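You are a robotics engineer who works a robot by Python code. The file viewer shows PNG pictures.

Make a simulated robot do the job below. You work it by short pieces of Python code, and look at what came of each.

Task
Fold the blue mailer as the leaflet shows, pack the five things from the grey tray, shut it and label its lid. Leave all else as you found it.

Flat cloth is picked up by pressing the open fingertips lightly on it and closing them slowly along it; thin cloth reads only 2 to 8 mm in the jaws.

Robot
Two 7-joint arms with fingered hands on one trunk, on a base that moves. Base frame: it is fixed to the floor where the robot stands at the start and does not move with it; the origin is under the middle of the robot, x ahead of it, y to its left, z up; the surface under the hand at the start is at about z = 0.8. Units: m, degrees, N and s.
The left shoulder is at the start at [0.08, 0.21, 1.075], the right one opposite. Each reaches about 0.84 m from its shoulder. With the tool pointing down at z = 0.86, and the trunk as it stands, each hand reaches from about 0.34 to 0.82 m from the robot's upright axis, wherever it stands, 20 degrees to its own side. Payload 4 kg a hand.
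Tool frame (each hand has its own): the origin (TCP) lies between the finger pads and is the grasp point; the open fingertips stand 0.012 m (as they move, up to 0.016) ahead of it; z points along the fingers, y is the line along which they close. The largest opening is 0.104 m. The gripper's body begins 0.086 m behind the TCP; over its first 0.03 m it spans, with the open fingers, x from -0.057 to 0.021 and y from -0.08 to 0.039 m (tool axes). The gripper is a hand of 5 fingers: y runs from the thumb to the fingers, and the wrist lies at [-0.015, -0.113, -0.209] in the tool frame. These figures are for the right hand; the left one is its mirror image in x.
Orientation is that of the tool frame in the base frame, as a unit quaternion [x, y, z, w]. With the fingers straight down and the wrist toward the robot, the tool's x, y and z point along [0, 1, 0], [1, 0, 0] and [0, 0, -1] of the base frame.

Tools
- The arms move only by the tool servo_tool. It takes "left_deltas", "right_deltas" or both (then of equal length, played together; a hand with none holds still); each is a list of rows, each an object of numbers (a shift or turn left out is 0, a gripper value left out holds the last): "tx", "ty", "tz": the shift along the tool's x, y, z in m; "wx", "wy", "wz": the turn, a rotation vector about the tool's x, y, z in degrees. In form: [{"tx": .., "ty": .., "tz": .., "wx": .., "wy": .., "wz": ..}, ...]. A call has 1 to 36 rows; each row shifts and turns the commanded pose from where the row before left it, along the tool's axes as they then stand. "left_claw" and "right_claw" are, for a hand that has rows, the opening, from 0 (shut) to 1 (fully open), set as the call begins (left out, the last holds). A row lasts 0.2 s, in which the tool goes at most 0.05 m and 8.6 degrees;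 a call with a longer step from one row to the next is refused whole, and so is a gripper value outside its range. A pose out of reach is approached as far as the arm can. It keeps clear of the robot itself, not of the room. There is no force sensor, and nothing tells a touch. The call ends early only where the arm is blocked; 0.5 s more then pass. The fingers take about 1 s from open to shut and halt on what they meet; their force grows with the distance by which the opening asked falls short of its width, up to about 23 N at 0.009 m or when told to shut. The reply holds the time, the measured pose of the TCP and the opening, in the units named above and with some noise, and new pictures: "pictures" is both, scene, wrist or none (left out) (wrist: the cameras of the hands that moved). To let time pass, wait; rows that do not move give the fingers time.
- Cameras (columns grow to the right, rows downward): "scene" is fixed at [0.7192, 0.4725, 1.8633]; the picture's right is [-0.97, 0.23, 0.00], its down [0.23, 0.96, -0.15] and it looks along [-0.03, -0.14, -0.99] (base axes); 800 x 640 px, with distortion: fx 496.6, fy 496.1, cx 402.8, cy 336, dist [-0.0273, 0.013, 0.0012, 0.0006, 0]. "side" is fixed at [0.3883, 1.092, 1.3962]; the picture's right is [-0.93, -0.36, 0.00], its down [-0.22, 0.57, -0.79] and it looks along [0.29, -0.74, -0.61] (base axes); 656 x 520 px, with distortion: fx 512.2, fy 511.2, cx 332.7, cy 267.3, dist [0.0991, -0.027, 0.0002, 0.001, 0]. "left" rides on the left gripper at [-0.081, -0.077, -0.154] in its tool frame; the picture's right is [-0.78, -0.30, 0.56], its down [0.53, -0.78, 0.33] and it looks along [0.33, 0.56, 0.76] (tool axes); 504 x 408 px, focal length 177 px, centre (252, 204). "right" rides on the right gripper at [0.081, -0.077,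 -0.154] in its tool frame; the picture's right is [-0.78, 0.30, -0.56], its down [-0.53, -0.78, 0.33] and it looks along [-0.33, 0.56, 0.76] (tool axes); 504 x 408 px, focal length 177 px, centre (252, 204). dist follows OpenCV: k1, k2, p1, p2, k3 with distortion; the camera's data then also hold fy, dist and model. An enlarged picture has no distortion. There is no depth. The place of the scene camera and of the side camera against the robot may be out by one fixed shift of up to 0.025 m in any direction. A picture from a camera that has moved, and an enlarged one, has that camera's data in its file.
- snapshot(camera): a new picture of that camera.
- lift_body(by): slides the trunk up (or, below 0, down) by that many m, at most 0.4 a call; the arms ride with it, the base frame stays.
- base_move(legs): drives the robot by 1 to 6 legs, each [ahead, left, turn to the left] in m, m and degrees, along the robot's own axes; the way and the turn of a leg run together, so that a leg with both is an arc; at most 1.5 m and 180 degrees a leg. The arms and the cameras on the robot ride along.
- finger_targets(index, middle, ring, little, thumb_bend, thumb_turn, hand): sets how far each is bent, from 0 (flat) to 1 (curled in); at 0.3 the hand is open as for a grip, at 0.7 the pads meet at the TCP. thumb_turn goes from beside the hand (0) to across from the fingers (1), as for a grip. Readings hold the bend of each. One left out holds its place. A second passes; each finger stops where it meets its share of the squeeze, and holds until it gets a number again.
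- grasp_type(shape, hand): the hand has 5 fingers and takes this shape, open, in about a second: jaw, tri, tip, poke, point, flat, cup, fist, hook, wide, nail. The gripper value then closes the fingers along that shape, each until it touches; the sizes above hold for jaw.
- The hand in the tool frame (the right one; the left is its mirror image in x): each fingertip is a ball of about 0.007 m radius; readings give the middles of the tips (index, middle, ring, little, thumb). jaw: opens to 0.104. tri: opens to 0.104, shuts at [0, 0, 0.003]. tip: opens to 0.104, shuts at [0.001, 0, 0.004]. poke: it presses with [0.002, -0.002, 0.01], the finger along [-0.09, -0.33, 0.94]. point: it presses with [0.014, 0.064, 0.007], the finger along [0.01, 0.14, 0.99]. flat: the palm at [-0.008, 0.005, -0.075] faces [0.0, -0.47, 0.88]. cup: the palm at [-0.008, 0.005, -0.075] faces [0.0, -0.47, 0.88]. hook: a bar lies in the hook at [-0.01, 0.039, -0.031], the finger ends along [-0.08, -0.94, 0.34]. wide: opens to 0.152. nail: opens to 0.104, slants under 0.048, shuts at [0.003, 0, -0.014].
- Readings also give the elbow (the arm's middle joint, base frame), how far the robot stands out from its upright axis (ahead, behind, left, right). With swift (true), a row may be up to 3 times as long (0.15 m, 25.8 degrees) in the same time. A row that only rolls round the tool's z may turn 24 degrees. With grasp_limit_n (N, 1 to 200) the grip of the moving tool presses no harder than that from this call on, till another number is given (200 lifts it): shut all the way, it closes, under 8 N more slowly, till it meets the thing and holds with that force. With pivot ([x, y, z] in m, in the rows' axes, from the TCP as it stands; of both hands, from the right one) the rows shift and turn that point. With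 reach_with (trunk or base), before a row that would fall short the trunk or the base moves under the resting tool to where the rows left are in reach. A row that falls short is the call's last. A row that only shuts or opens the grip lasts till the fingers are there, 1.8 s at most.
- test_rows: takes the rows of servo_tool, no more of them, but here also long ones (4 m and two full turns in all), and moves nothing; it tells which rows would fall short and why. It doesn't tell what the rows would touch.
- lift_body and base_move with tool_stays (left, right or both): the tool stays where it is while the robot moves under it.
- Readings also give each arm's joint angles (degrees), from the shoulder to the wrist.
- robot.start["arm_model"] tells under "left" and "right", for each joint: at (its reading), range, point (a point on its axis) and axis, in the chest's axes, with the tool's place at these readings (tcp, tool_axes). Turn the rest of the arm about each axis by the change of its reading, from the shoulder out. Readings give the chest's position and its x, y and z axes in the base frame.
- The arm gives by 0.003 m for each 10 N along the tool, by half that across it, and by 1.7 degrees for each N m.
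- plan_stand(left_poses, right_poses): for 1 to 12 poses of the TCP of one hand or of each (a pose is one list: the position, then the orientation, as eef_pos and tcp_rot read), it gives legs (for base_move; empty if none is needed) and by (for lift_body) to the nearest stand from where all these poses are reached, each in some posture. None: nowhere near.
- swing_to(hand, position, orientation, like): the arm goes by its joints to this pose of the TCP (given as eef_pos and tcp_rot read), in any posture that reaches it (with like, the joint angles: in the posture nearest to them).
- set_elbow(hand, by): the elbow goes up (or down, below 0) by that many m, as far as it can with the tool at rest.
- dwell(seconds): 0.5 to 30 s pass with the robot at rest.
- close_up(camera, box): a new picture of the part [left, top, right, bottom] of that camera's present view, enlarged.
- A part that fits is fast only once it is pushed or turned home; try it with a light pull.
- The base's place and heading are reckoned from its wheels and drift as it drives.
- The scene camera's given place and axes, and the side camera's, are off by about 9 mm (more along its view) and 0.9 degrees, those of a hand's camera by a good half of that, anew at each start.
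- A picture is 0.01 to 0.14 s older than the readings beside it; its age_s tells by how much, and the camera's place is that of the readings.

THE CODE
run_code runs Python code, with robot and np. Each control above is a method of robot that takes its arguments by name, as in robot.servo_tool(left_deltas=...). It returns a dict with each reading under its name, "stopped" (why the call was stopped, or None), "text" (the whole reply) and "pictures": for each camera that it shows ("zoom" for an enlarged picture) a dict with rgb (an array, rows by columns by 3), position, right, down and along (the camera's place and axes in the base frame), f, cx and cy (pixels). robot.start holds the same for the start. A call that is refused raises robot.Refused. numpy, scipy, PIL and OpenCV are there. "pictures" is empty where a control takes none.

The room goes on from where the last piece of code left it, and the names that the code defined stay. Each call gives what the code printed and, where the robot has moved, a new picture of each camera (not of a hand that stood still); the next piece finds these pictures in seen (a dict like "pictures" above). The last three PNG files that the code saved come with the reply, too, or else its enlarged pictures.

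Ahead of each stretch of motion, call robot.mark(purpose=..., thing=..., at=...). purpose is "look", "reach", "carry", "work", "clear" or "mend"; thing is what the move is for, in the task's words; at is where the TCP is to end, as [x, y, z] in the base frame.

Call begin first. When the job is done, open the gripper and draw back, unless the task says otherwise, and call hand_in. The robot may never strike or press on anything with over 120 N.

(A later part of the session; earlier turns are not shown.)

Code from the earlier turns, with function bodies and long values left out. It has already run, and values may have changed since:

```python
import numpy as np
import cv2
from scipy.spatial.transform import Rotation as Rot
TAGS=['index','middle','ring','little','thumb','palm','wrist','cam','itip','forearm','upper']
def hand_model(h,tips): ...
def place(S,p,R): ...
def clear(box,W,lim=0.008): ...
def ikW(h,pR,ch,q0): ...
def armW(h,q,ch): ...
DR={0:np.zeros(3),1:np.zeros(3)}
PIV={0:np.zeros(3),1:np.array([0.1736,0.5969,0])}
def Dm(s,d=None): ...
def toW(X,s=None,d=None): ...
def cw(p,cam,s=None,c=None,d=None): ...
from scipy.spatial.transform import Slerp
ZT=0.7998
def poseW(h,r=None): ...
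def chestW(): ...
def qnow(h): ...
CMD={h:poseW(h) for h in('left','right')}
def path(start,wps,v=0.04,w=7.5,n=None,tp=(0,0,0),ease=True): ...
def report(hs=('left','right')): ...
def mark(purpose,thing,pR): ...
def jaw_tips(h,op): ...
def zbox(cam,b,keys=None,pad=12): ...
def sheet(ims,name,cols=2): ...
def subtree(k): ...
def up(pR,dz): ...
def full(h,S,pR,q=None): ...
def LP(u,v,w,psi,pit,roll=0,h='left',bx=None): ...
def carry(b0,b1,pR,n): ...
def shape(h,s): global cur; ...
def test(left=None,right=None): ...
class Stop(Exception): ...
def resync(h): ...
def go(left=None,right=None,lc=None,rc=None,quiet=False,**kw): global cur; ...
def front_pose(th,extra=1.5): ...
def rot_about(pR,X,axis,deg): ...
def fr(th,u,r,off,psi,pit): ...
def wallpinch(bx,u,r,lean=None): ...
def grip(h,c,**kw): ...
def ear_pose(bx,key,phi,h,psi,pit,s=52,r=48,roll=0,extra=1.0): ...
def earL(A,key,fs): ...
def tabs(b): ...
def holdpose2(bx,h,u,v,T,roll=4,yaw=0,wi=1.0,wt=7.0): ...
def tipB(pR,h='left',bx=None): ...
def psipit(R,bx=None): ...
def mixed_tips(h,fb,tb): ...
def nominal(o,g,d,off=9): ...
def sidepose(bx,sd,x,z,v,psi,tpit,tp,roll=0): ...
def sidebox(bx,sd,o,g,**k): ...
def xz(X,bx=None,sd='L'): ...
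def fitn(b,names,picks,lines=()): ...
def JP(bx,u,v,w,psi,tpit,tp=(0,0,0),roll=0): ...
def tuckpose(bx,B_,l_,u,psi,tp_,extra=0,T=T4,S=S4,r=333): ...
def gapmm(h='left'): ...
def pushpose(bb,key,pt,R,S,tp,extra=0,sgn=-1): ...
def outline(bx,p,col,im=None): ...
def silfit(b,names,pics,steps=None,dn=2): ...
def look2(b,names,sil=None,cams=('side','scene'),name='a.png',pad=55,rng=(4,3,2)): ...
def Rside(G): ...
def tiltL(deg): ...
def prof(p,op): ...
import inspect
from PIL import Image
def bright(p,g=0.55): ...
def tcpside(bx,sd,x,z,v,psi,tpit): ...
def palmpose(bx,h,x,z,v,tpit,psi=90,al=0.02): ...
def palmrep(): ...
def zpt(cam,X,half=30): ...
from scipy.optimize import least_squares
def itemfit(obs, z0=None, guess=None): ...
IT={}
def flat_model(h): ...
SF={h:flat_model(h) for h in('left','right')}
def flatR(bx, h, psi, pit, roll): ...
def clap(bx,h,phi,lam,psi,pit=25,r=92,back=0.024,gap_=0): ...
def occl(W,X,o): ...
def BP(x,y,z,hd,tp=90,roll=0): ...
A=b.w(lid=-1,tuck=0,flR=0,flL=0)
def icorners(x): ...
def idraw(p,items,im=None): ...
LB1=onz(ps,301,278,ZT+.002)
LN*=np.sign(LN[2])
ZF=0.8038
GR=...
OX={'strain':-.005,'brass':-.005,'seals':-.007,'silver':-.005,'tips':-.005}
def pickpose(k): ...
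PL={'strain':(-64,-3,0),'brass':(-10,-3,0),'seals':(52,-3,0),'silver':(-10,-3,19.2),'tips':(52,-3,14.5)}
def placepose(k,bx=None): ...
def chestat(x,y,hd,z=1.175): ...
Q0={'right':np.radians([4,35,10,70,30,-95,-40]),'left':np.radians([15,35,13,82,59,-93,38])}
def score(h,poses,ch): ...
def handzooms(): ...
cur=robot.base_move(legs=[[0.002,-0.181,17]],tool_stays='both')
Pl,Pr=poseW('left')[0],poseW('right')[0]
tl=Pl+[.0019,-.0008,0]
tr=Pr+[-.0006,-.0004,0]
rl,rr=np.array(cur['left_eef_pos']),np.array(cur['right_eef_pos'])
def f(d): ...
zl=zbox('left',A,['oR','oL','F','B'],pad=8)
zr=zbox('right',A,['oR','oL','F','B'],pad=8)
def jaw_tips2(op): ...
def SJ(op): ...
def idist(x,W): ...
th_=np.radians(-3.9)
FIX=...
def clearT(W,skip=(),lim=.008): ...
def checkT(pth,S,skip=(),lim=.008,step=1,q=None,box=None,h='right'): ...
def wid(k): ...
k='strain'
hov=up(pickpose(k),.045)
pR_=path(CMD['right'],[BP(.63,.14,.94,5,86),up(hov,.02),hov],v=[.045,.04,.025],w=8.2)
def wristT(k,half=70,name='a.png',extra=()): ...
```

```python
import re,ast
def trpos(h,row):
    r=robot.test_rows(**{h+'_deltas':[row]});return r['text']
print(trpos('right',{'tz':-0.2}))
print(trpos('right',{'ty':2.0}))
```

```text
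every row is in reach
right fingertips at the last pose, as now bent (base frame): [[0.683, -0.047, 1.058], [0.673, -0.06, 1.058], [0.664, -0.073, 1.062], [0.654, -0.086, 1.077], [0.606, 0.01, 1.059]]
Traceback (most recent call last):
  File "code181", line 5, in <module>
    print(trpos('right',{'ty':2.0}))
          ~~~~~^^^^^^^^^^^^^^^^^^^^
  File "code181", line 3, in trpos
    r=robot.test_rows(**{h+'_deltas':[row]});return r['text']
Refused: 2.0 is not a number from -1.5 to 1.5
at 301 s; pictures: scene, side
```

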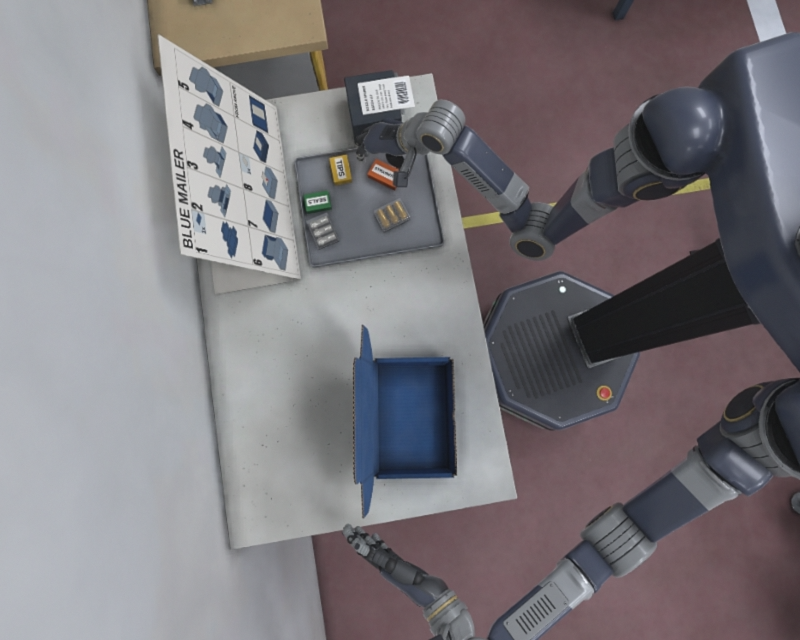

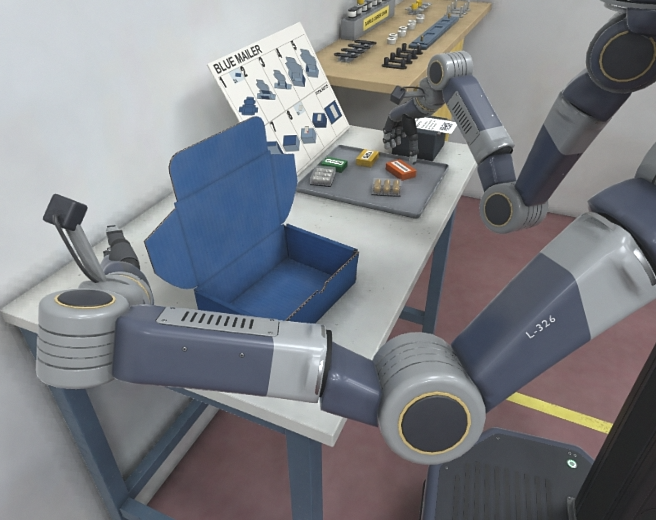

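```python
def trX(h,row):
    t=robot.test_rows(**{h+'_deltas':[row]})['text'];m=re.search(r'\[\[.*\]\]',t)
    return toW(np.array(ast.literal_eval(m.group(0)))) if m else t
def resync2(h):
    X0=trX(h,{'tx':0});ax=[(trX(h,{k:1.0})-X0).mean(0) for k in('tx','ty')]
    M=np.c_[ax[0],ax[1],np.cross(*ax)];U,_,V=np.linalg.svd(M);R=U@V
    p=(X0-np.array(cur[h+'_fingertips'])@R.T).mean(0);print(h,np.round(np.linalg.norm(M,axis=0),3),'dp',np.round((p-CMD[h][0])*1000,1),'dR',np.round(np.degrees(Rot.from_matrix(R@CMD[h][1].T).as_rotvec()),2))
    if abs(np.linalg.norm(M,axis=0)-1).max()<.01: CMD[h]=(p,R)
resync2('right');resync2('left');report()
```

```text
right [1. 1. 1.] dp [ 0.9  0.5 -0.7] dR [ 0.11 -0.05  0.1 ]
left [1. 1. 1.] dp [-0.  -0.1 -0.2] dR [ 0.07 -0.1   0.05]
left tcp [0.7563 0.6577 0.998 ] off mm [0.4 0.1 0.6] deg 0.0 open 0.0962 q [ 30  58 -21  45  86 -90  22] elbow [0.42 0.78 1.  ]
right tcp [ 0.6347 -0.0262  0.8603] off mm [-1.1  0.2 -1.8] deg 0.2 open 0.0805 q [ 18  23  26 103 -10 -86  -2] elbow [0.37 0.21 0.89]
at 301 s; pictures: scene, side
```

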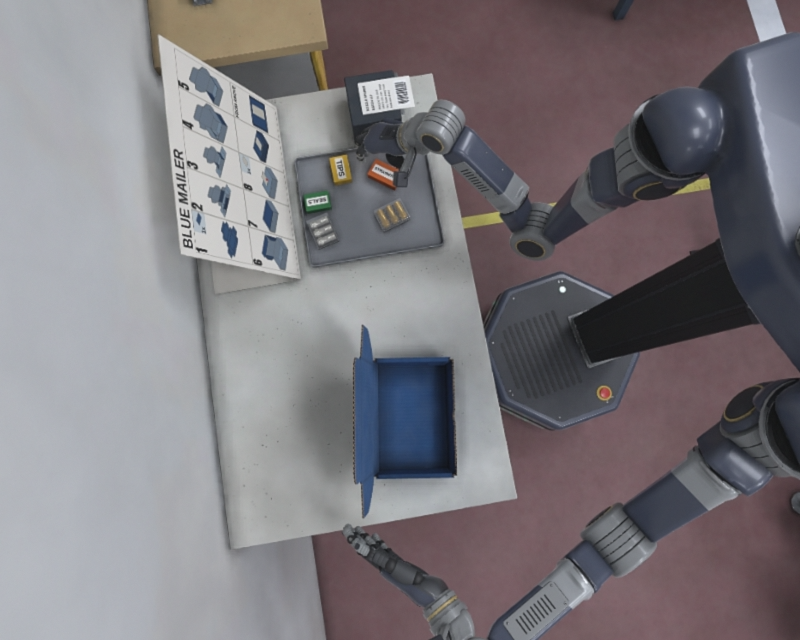

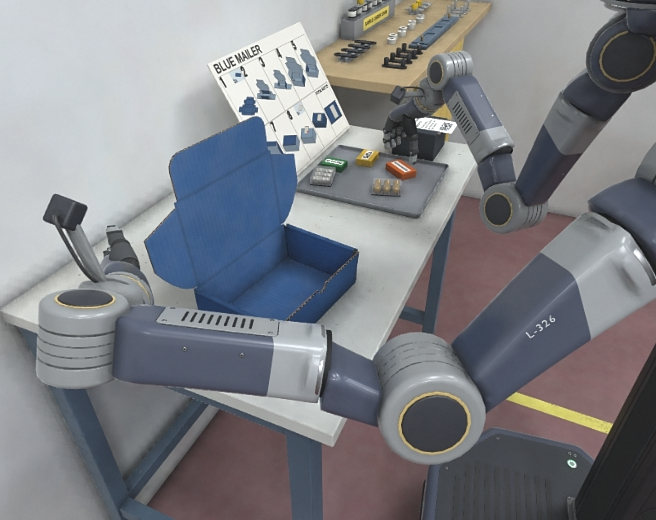

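```python
k='strain';pk=up(pickpose(k),.001)
mark('reach','orange STRAINERS box',pk)
go(right=path(CMD['right'],[pk],v=.018))
grip('right',0.0,grasp_limit_n=12)
print(np.array(cur['right_fingertips'])*1000,cur['t']);pw=wristT(k)
```

```text
right tcp [ 0.6339 -0.0277  0.8185] off mm [-1.  -0.8 -0.3] deg 0.4 open 0.0805 q [ 17  18  27  99  -8 -78   0] elbow [0.35 0.21 0.88]
right tcp [ 0.6337 -0.0277  0.8187] off mm [-1.2 -0.8 -0.1] deg 0.4 open 0.0649 q [ 17  18  27  99  -8 -78   0] elbow [0.35 0.21 0.88]
[[  6.2  38.1   4. ]
 [-10.7  39.9   3.8]
 [-27.1  38.5   0.2]
 [-42.2  35.8 -12. ]
 [  0.6 -41.9   2.8]] 302.9
at 303 s; pictures: scene, right, side, a.png
```

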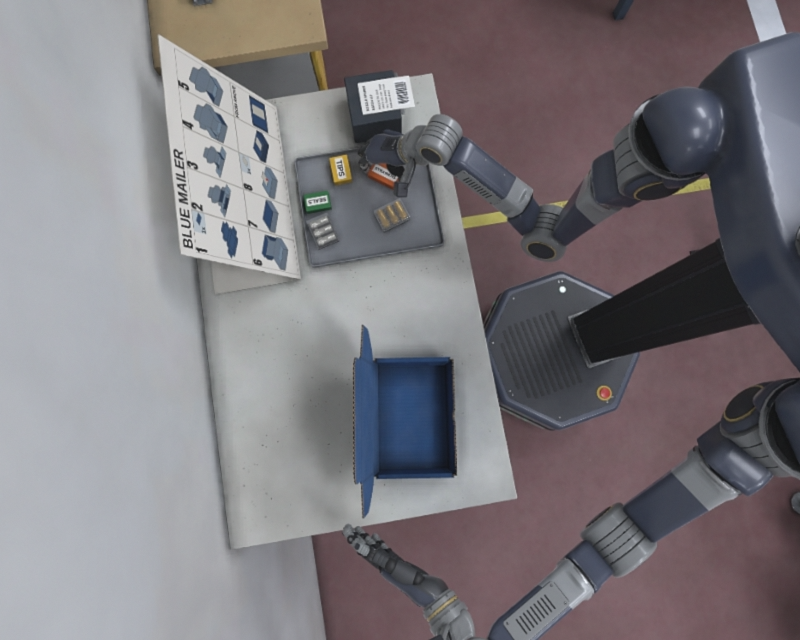

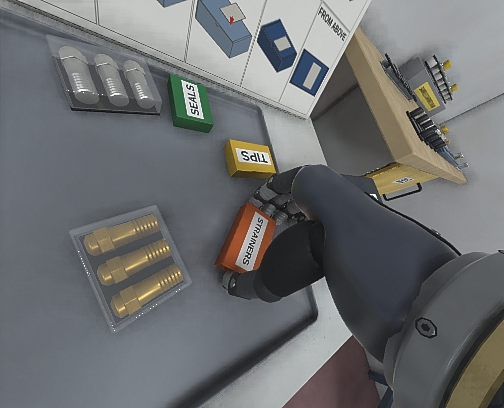

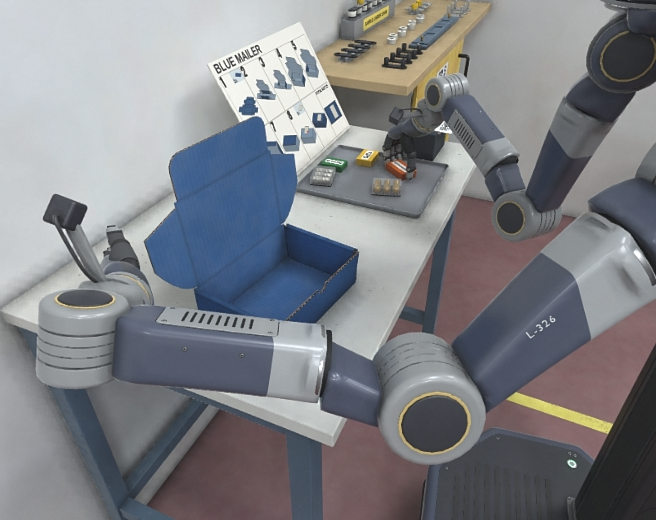

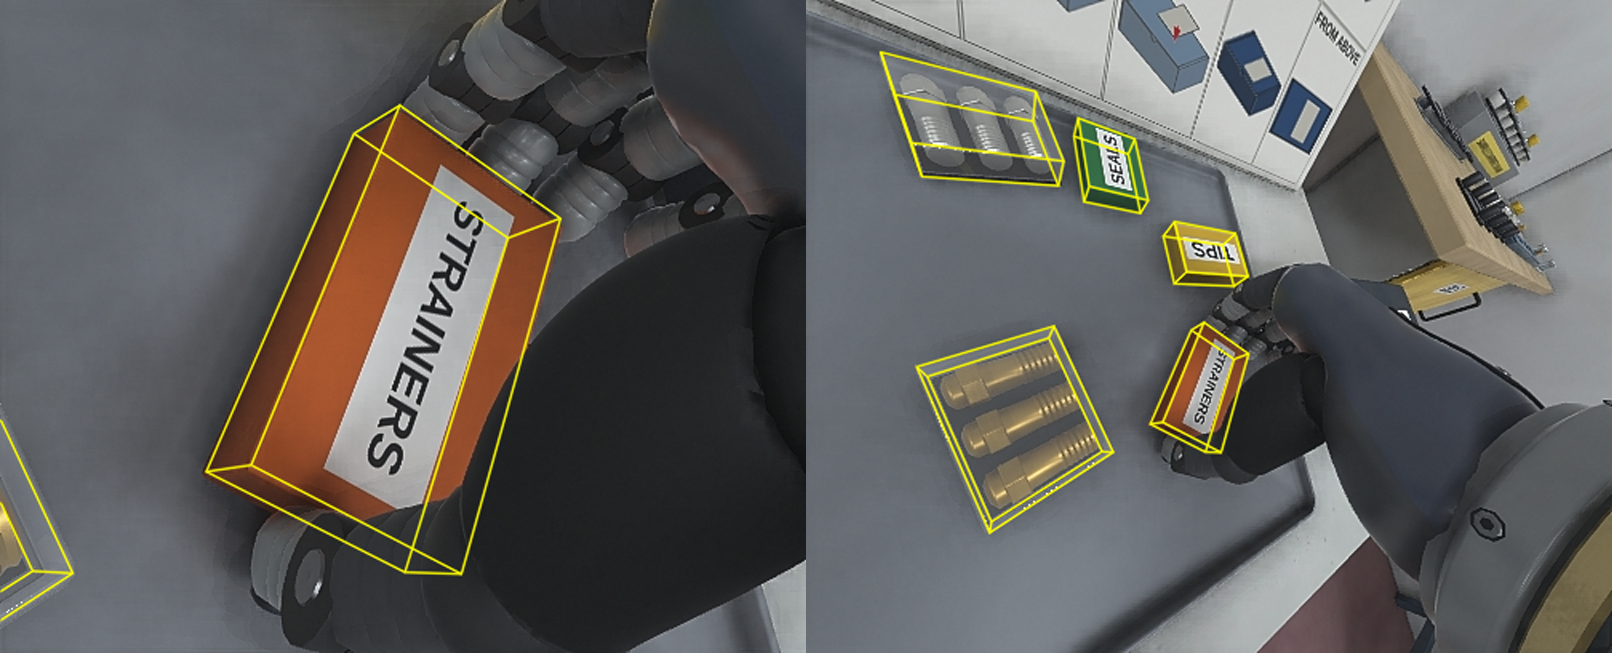

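```python
def carrypath(k,pl,zc=0.925):
    p0,R0=CMD['right'];p1,R1=pl
    sl=Slerp([0,1],Rot.from_matrix([R0,R1]))
    ent=A.W(175,-22,0);ent[2]=zc
    a=(p0+[0,0,.035],R0);f=.25;m=p0*(1-f)+ent*f;m[2]=max(zc-.025,p0[2]+.06)
    wps=[a,(m,sl(.25).as_matrix()),(ent,sl(.9).as_matrix()),(p1*[1,1,0]+[0,0,zc-.012]+A.R@np.array([0,0,0]),R1),(p1+[0,0,.02],R1),pl]
    return path(CMD['right'],wps,v=[.022,.042,.045,.04,.028,.012],w=8)
def heldS(k,op):
    x=IT[k];L,W_=(x[3],x[4]) if GR[k][1]=='L' else (x[4],x[3]);zb=.0035+GR[k][2]/1000
    pts=[(OX[k]+sx*W_/2,sy*L/2,zb,0.001,7) for sx in(-1,0,1) for sy in(-1,0,1)]
    return np.vstack([SJ(op),np.array(pts)])
pl=up(placepose(k),.0018)
pth=carrypath(k,pl);print(len(pth));checkT(pth,heldS(k,.66),skip=(k,),lim=.012)
```

```text
24
0 [ 17  19  26 100 -10 -80   0]   | cam-tray:10.5 
1 [ 17  22  26 102 -10 -84  -1]   |  
2 [ 16  23  26 105 -10 -88  -2]   |  
3 [ 12  23  23 110 -12 -93   0]   |  
4 [  7  22  21 114 -14 -97   4]   |  
5 [  2  21  19 117 -15 -99   7]   |  
6 [  -2   21   16  118  -17 -101   10]   |  
7 [  -8   21   14  119  -20 -103   14]   |  
8 [ -13   21   11  119  -22 -105   17]   |  
9 [ -18   23    9  118  -25 -106   21]   |  
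10 [ -23   24    7  115  -27 -107   24]   |  
11 [ -27   26    6  112  -28 -107   26]   |  
12 [ -32   29    5  107  -30 -107   31]   |  
13 [ -37   34    5   99  -32 -105   36]   |  
14 [ -40   39    5   89  -34 -103   40]   |  
15 [-43  45   5  79 -35 -99  45]   |  
16 [-45  50   6  69 -36 -96  48]   |  
17 [-46  54   6  61 -36 -93  50]   |  
18 [-46  54   7  59 -37 -91  51]   |  
19 [-46  52   8  58 -37 -88  52]   |  
20 [-46  50   8  56 -37 -84  55]   |  
21 [-47  48   9  54 -37 -82  56]   |  
22 [-47  48   9  53 -38 -80  57]  cam-base:4.4 cam-table:7.4 middle-base:7.5 itip-base:8.2 thumb-base:8.4 middle-table:10.5 itip-table:11.2 |  
23 [-47  48   9  53 -38 -79  58]  cam-base:0.8 cam-table:3.8 middle-base:3.9 itip-base:4.5 thumb-base:4.7 middle-table:6.9 itip-table:7.5 |
at 303 s; pictures: none, as the robot has not moved
```

```python
mark('carry','orange STRAINERS box',pl)
go(right=pth)
print(np.round(A.B(poseW('right')[0]),1))
def boxview(name='a.png'):
    f_=zbox('right',A,['base'],pad=25);s_=zbox('scene',A,['base','F'],pad=12)
    sheet([cv2.resize(bright(f_,.7)['rgb'],None,fx=1.56,fy=1.56,interpolation=cv2.INTER_CUBIC),bright(s_,.7)],name)
boxview()
```

```text
right tcp [0.7056 0.5758 0.8176] off mm [-0.8  0.9 -1. ] deg 0.1 open 0.0636 q [-40  46  -5  55 -29 -83  61] elbow [0.41 0.36 0.95]
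[-69.7  -3.9  17.8]
at 309 s; pictures: scene, right, side, a.png
```

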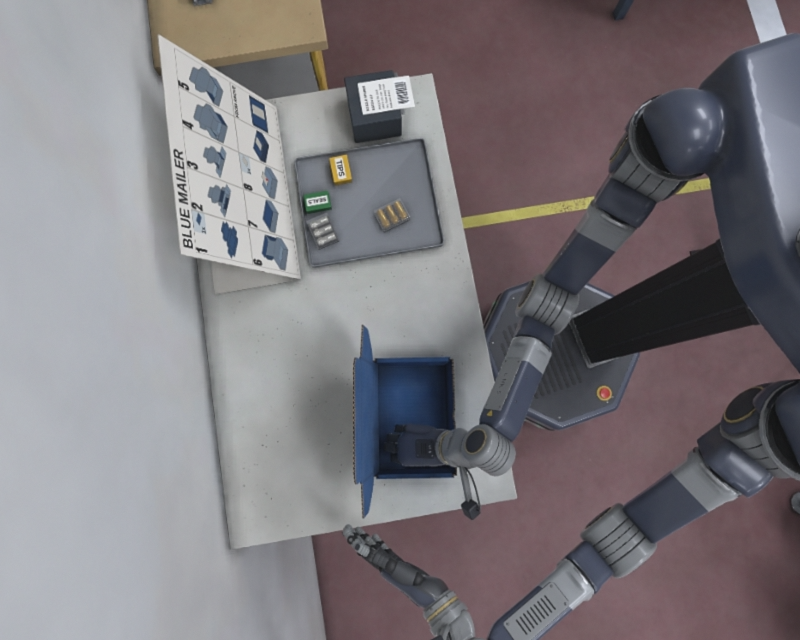

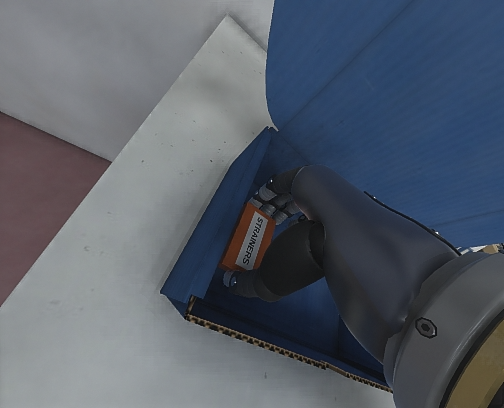

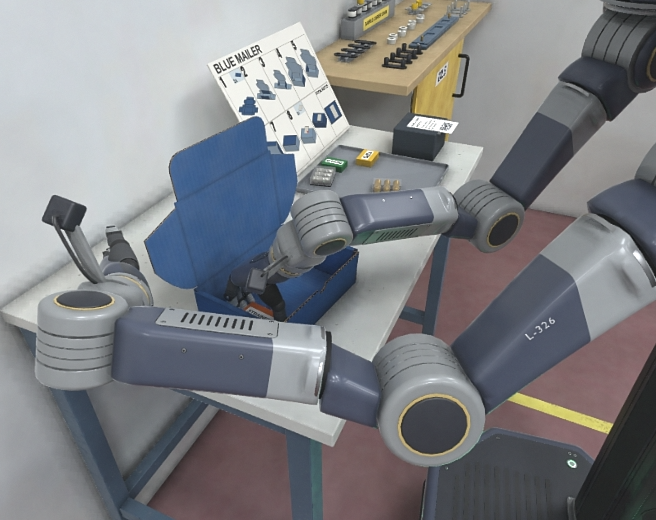

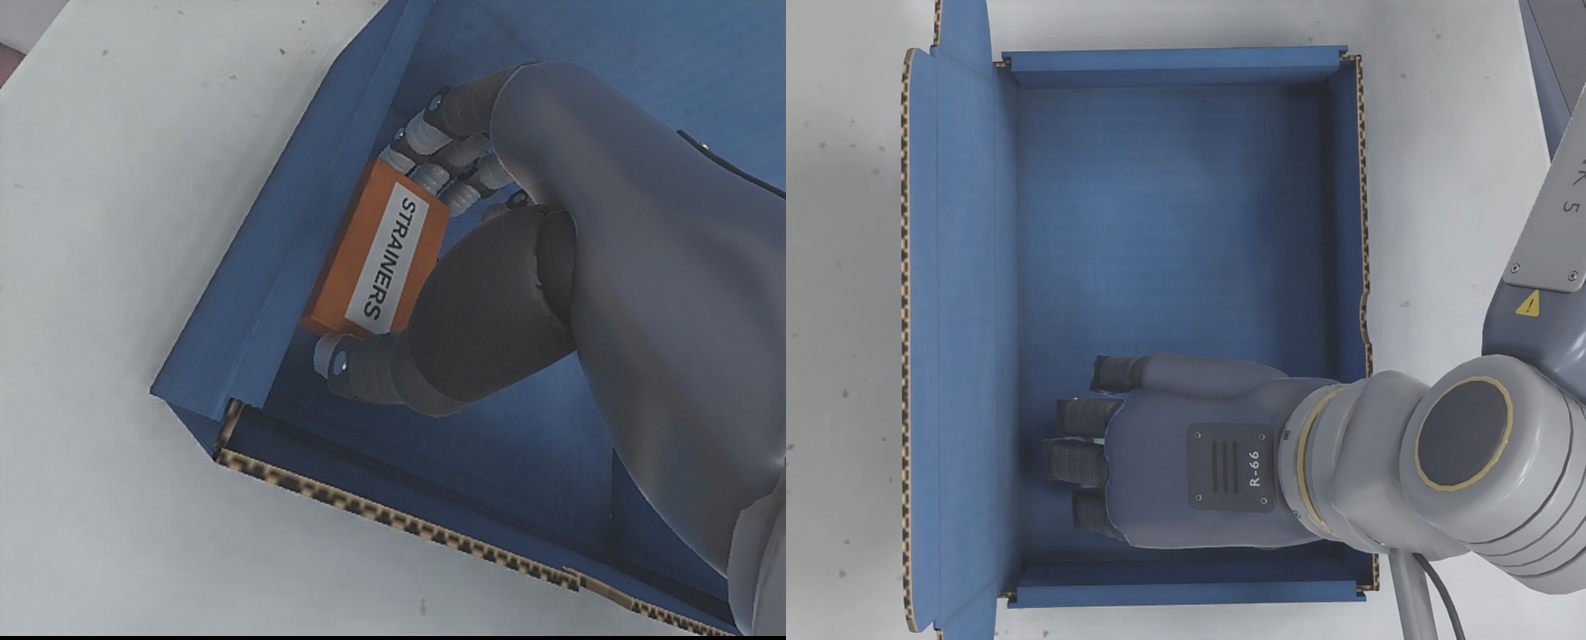

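```python
def fetchpath(pk,zc=0.92):
    p0,R0=CMD['right'];p1,R1=pk;sl=Slerp([0,1],Rot.from_matrix([R0,R1]))
    ex=A.W(175,-22,0);ex[2]=zc;m=p1*.75+ex*.25;m[2]=zc-.025
    wps=[(p0+[0,0,.025],R0),(p0*[1,1,0]+[0,0,zc-.018],R0),(ex,sl(.1).as_matrix()),(m,sl(.8).as_matrix()),(p1+[0,0,.035],R1),pk]
    return path(CMD['right'],wps,v=[.02,.035,.042,.045,.04,.018],w=8)
def placed(k):
    x=IT[k].copy();u,v,z=PL[k];c=A.W(u,v,3+z);x[0],x[1],x[6]=c;x[2]=np.radians(A.hd+(0 if GR[k][1]=='L' else 90));IT[k]=x
placed('strain')
k='brass';pk=up(pickpose(k),.001)
pth=fetchpath(pk);print(len(pth));checkT(pth,SJ(.75),lim=.010)
```

```text
21
0 [-40  47  -5  54 -29 -83  61]   | middle-strain:4.3 itip-strain:4.4 thumb-strain:4.8 ring-strain:6.5 
1 [-41  49  -4  56 -29 -86  59]   |  
2 [-41  51  -3  58 -29 -90  56]   |  
3 [-41  53  -3  60 -30 -93  54]   |  
4 [-41  51  -2  64 -30 -94  52]   |  
5 [-40  47  -1  73 -30 -97  48]   |  
6 [ -39   41    0   84  -30 -100   43]   |  
7 [ -37   35    2   95  -30 -103   37]   |  
8 [ -34   30    5  104  -29 -104   30]   |  
9 [ -31   26    8  111  -27 -105   24]   |  
10 [ -28   24   12  116  -22 -104   17]   |  
11 [ -23   22   16  118  -16 -102    8]   |  
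12 [ -17   20   20  120   -9 -101   -2]   |  
13 [ -11   20   24  119   -2 -101  -12]   |  
14 [  -5   20   28  117    5 -101  -22]   |  
15 [   1   22   30  114   10 -102  -31]   |  
16 [   8   23   32  109   14 -101  -40]   |  
17 [  12   23   34  104   17 -100  -47]   |  
18 [ 13  21  33 102  18 -97 -49]   |  
19 [ 13  19  33 101  19 -94 -50]   | itip-brass:6.0 middle-brass:6.0 thumb-brass:6.3 ring-brass:7.4 
20 [ 13  18  33 100  19 -92 -50]  middle-table:7.7 itip-table:8.5 thumb-table:8.7 | middle-tray:3.7 itip-tray:4.5 thumb-tray:4.7 itip-brass:6.0 middle-brass:6.0 thumb-brass:6.0 ring-brass:7.0 ring-tray:7.7
at 309 s; pictures: none, as the robot has not moved
```

```python
mark('clear','orange STRAINERS box',up(CMD['right'],.1))
grip('right',0.75,quiet=True)
mark('reach','brass nozzle pack',pk)
go(right=pth)
pw=wristT(k);boxview('b.png') if False else None
s_=zbox('scene',A,['base','F'],pad=12);Image.fromarray(A.draw(dict(s_,rgb=idraw(s_,[IT['strain']])))).save('b.png')
```

```text
right tcp [0.6375 0.0716 0.8212] off mm [-0.3  0.2  1.9] deg 0.1 open 0.0785 q [ 19  17  25 100  21 -92 -48] elbow [0.34 0.21 0.88]
Traceback (most recent call last):
  File "code187", line 6, in <module>
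    s_=zbox('scene',A,['base','F'],pad=12);Image.fromarray(A.draw(dict(s_,rgb=idraw(s_,[IT['strain']])))).save('b.png')
                                           ~~~~~~~~~~~~~~~^^^^^^^^^^^^^^^^^^^^^^^^^^^^^^^^^^^^^^^^^^^^^^^
TypeError: a bytes-like object is required, not 'Image'
at 315 s; pictures: scene, right, side, a.png
```

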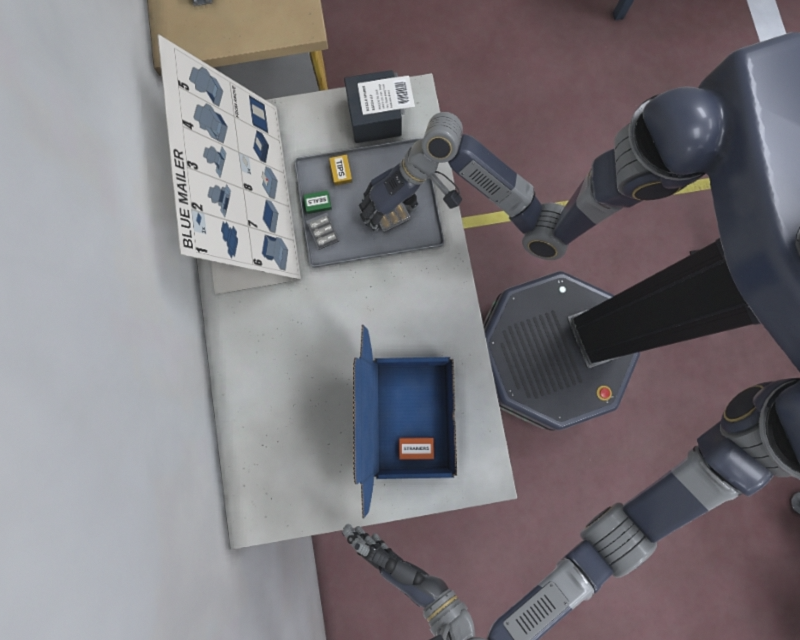

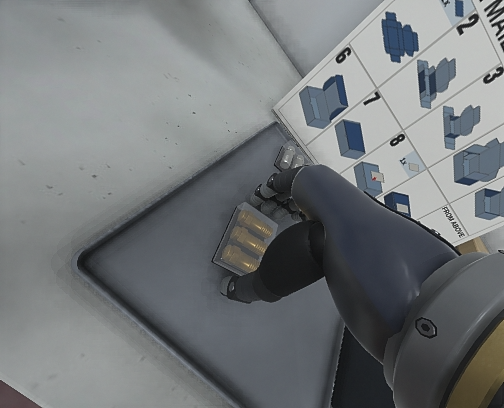

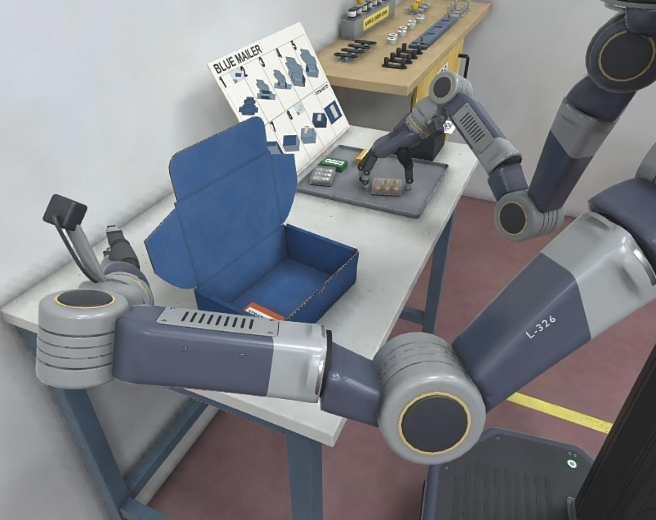

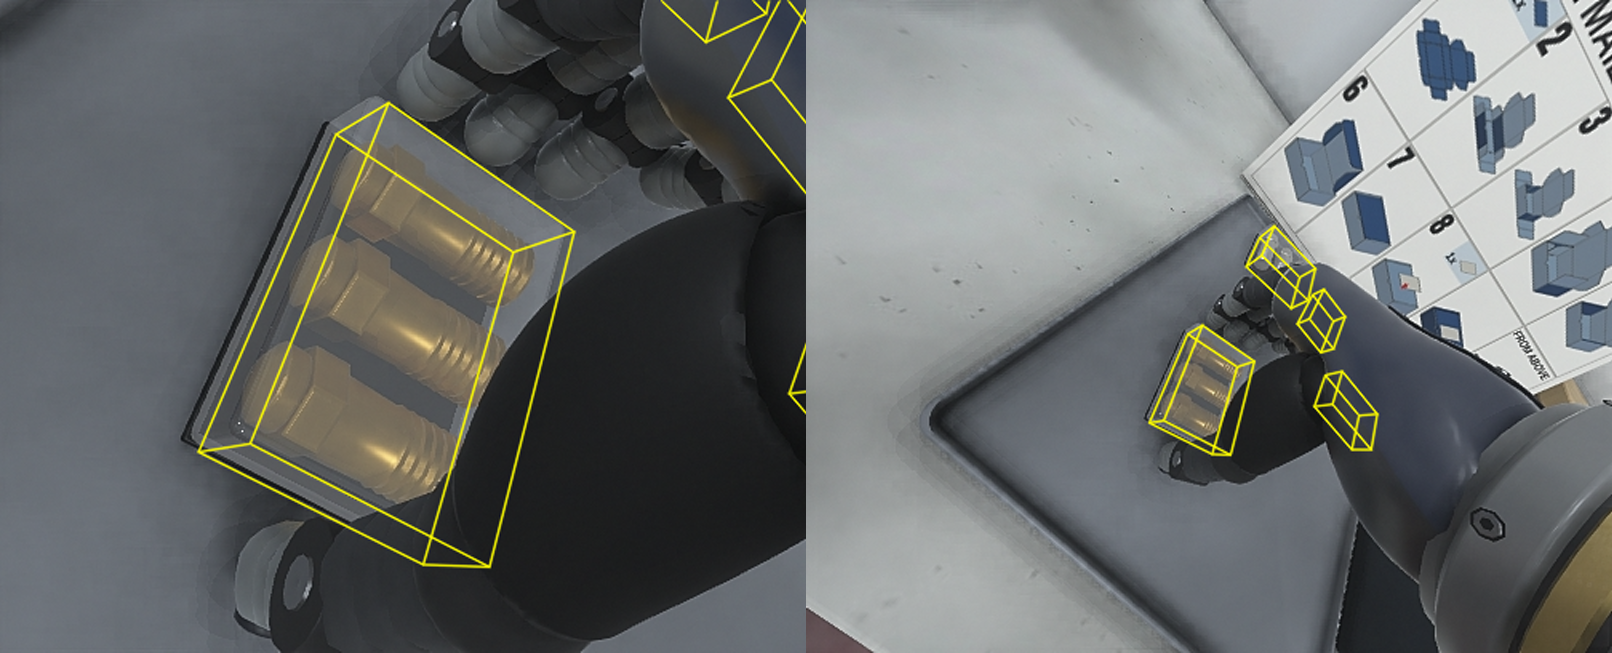

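```python
mark('reach','brass nozzle pack',pk)
grip('right',0.0)
zt=poseW('right')[0][2]-ZF-.0035;print('tip height',zt,np.array(cur['right_fingertips'])*1000)
assert 0.056<cur['right_opening']<0.068
GR[k]=(GR[k][0],GR[k][1],zt*1000);OX[k]=-.003
pl=up(placepose(k),.0012);pth=carrypath(k,pl)
mark('carry','brass nozzle pack',pl)
go(right=pth);print(np.round(A.B(poseW('right')[0]),1));boxview()
```

```text
right tcp [0.6376 0.0713 0.8211] off mm [-0.2 -0.1  1.8] deg 0.1 open 0.0617 q [ 19  17  25 100  21 -92 -48] elbow [0.34 0.21 0.88]
tip height 0.013800000000000093 [[  6.1  37.3   4. ]
 [-10.8  38.7   4.4]
 [-28.3  38.2   0. ]
 [-43.2  34.1 -11.3]
 [  1.2 -38.9   3.1]]
right tcp [0.6945 0.5211 0.8233] off mm [-0.1  0.9  2. ] deg 0.3 open 0.0597 q [-37  38  -4  70 -28 -86  55] elbow [0.39 0.33 0.93]
[-13.8  -3.2  23.5]
at 321 s; pictures: scene, right, side, a.png
```

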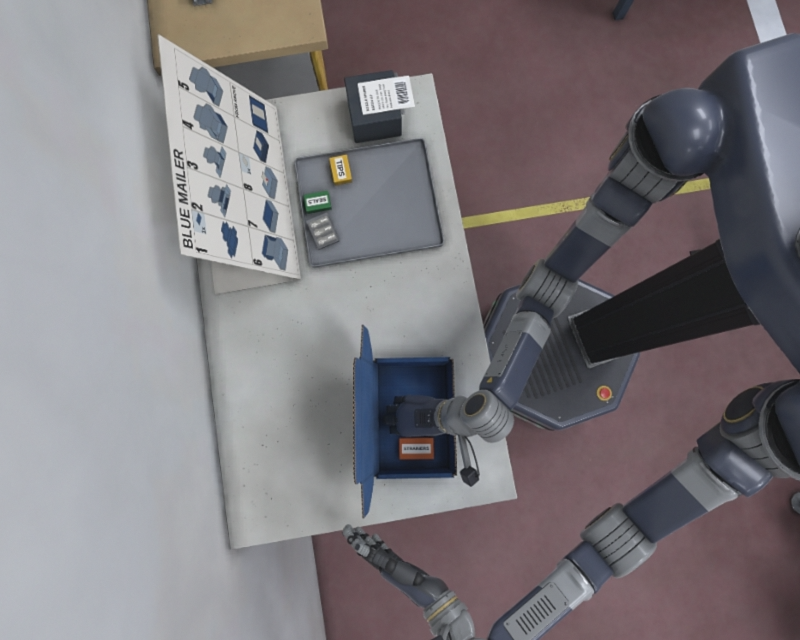

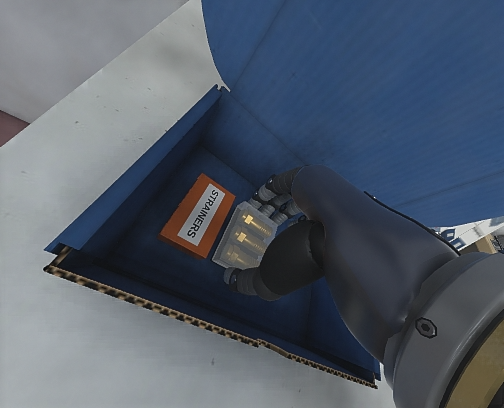

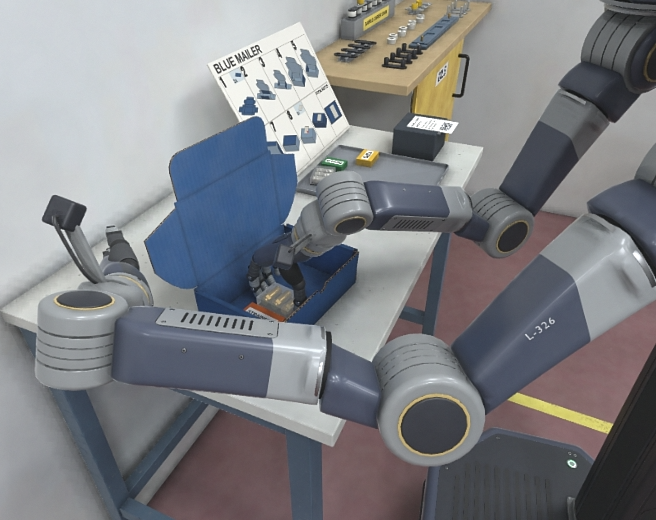

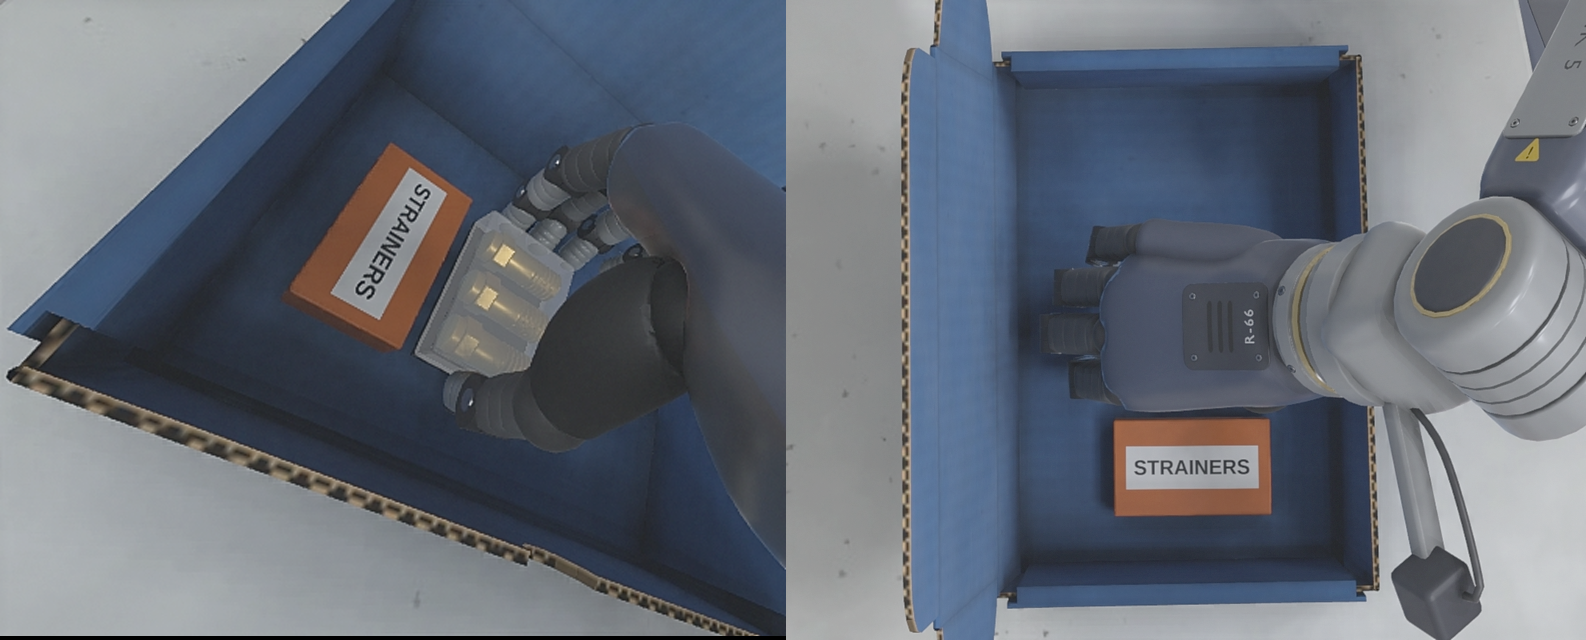

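```python
placed('brass')
k='silver';GR[k]=(-80.4,'L',13.5);OX[k]=-.011
pk=pickpose(k);pk=(pk[0]+pk[1]@np.array([0,-.002,0]),pk[1])
checkT([pk],SJ(.70),lim=.012,q=Q0['right'].copy())
CM=CMD['right'];CMD['right']=up(CM,-.0025)
hov=up(pk,.03)
def fetchpath(pk,zc=0.92,hv=.035):
    p0,R0=CMD['right'];p1,R1=pk;sl=Slerp([0,1],Rot.from_matrix([R0,R1]))
    ex=A.W(175,-22,0);ex[2]=zc;m=p1*.75+ex*.25;m[2]=max(zc-.025,p1[2]+hv+.01)
    wps=[(p0+[0,0,.025],R0),(p0*[1,1,0]+[0,0,zc-.018],R0),(ex,sl(.1).as_matrix()),(m,sl(.8).as_matrix()),(p1+[0,0,hv],R1),pk]
    return path(CMD['right'],wps,v=[.02,.035,.042,.045,.04,.018],w=8)
pth=fetchpath(hov,hv=.015);CMD['right']=CM;print(len(pth));checkT(pth,SJ(.70),lim=.025,step=2)
```

```text
0 [  2  51  17  48 -48 -85  70]  middle-table:9.1 itip-table:9.8 thumb-table:10.0 | ring-seals:-1.5 middle-seals:-0.2 itip-silver:2.5 middle-silver:2.5 itip-rimfar:2.9 ring-silver:3.5 middle-tray:5.1 itip-seals:5.6 
20
0 [-37  38  -4  69 -29 -86  55]  middle-base:11.0 itip-base:11.7 thumb-base:11.9 middle-table:14.0 middle-B:14.6 itip-table:14.7 thumb-table:14.9 | itip-brass:3.4 middle-brass:3.4 thumb-brass:3.7 ring-brass:4.9 index-brass:12.5 itip-strain:18.9 little-brass:20.2 index-strain:23.6 
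2 [-38  43  -2  73 -29 -93  50]  middle-lid:18.1 thumb-F:22.2 ring-lid:23.1 middle-B:24.8 |  
4 [-38  44   0  78 -31 -99  47]  middle-lid:23.8 |  
6 [ -36   34    3   96  -33 -105   39]   |  
8 [ -32   26    9  111  -32 -107   30]   |  
10 [ -30   27   16  110  -37 -106   32]   |  
12 [ -25   33   22  100  -43 -101   35]   |  
14 [-19  42  28  85 -50 -95  42]   |  
16 [-11  51  32  67 -57 -89  52]   |  
18 [ -5  56  34  52 -61 -84  63]   | middle-silver:24.6 
19 [ -5  55  35  51 -62 -83  64]   | middle-silver:17.1 itip-silver:17.7 thumb-silver:20.1 ring-silver:21.1 middle-seals:22.2 itip-seals:24.2 ring-seals:25.0
at 321 s; pictures: none, as the robot has not moved
```

```python
mark('carry','brass nozzle pack',up(CMD['right'],-.0025))
go(right=[up(CMD['right'],-.0025)],quiet=True)
mark('clear','brass nozzle pack',up(CMD['right'],.1))
grip('right',0.70,quiet=True)
mark('reach','silver nozzle pack',pk)
go(right=pth)
pw=wristT(k);print(np.array(cur['right_fingertips'])*1000)
s_=zbox('scene',A,['base','F'],pad=12);sheet([A.draw(dict(s_,rgb=idraw(s_,[IT['strain'],IT['brass']])))],'b.png')
```

```text
right tcp [0.8046 0.071  0.8526] off mm [-1.5 -0.6  1.8] deg 0.2 open 0.0748 q [  3  52  15  53 -47 -90  67] elbow [0.49 0.24 0.97]
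[[  6.1  44.2   3.3]
 [-11.5  44.    4.2]
 [-28.7  44.5   0.4]
 [-42.2  42.6 -11.8]
 [ -0.1 -44.9   3.3]]
at 328 s; pictures: scene, right, side, a.png, b.png
```

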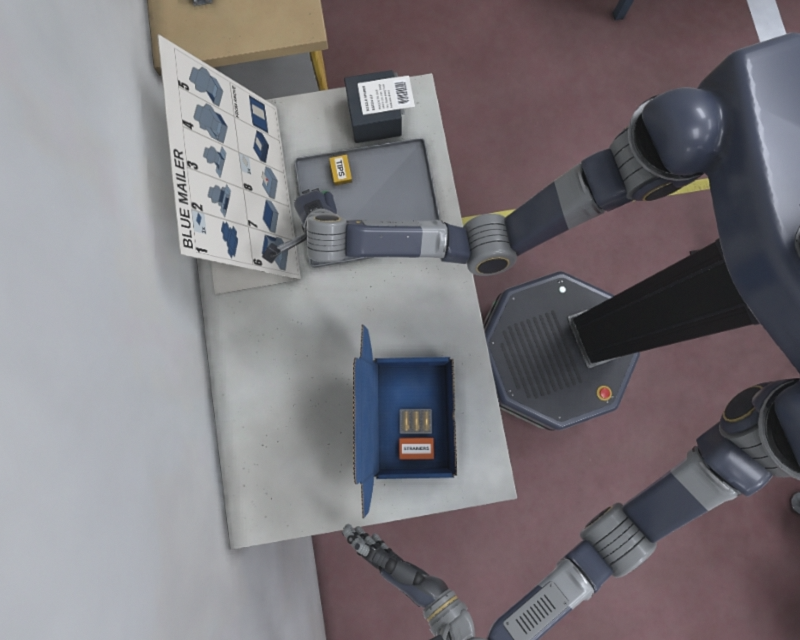

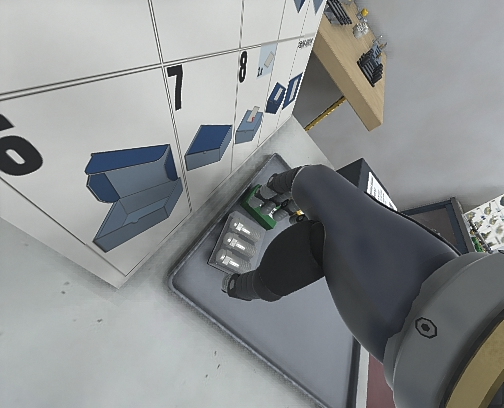

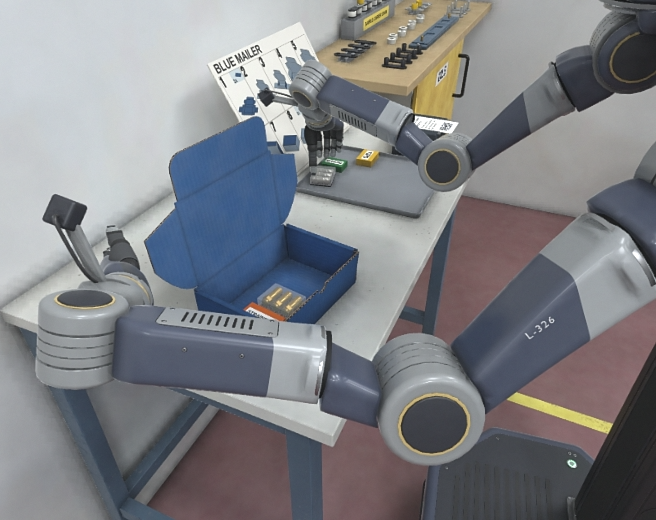

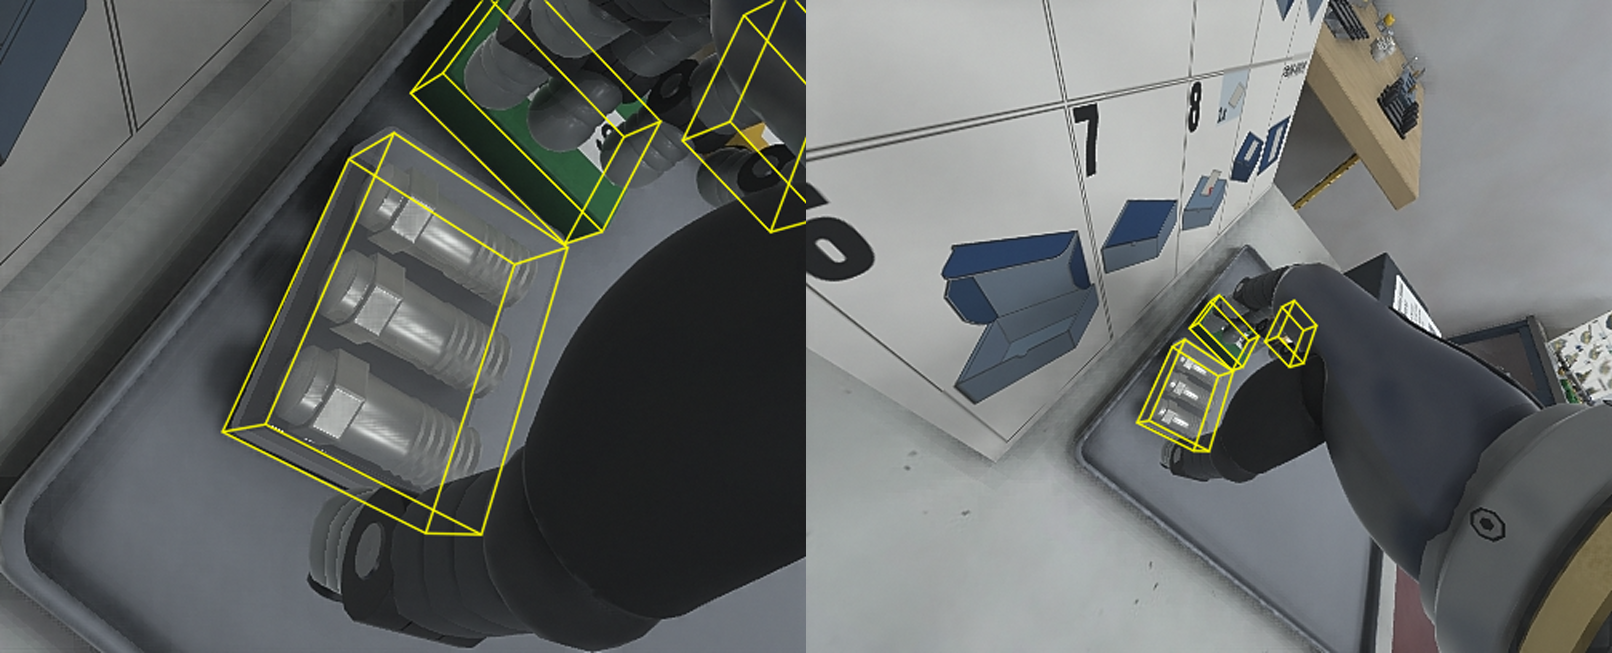

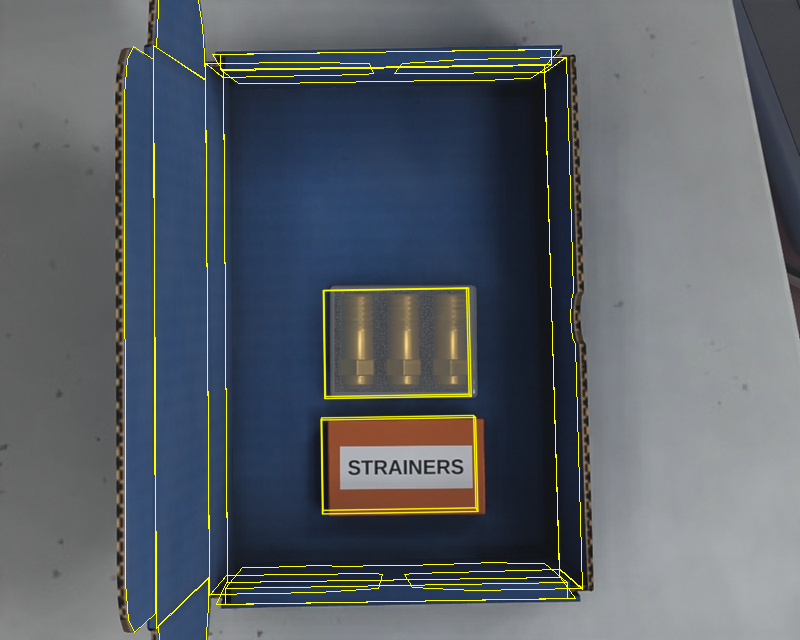

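```python
pk2=(pk[0]+[.001,.0003,-.0008],pk[1])
mark('reach','silver nozzle pack',pk2)
go(right=path(CMD['right'],[pk2],v=.011),rc=0.665)
print(np.array(cur['right_fingertips'])*1000)
grip('right',0.0)
zt=poseW('right')[0][2]-ZF-.0035;print('tip height',zt,np.array(cur['right_fingertips'])*1000);pw=wristT(k)
```

```text
right tcp [0.8062 0.0716 0.8191] off mm [-0.9 -0.3 -0.9] deg 0.1 open 0.0704 q [  3  51  15  49 -46 -86  70] elbow [0.49 0.23 0.97]
[[  6.   42.3   4. ]
 [-11.2  40.3   3.2]
 [-28.1  43.   -0.2]
 [-42.2  43.9 -12.6]
 [  0.1 -41.6   3.1]]
right tcp [0.8072 0.0715 0.821 ] off mm [ 0.1 -0.4  1. ] deg 0.3 open 0.0626 q [  3  51  15  49 -46 -86  70] elbow [0.49 0.23 0.97]
tip height 0.013699999999999993 [[  5.   38.    4. ]
 [-10.9  38.7   3.9]
 [-27.5  37.4   0.4]
 [-41.5  35.5 -11.7]
 [  1.6 -39.3   2.7]]
at 330 s; pictures: scene, right, side, a.png
```

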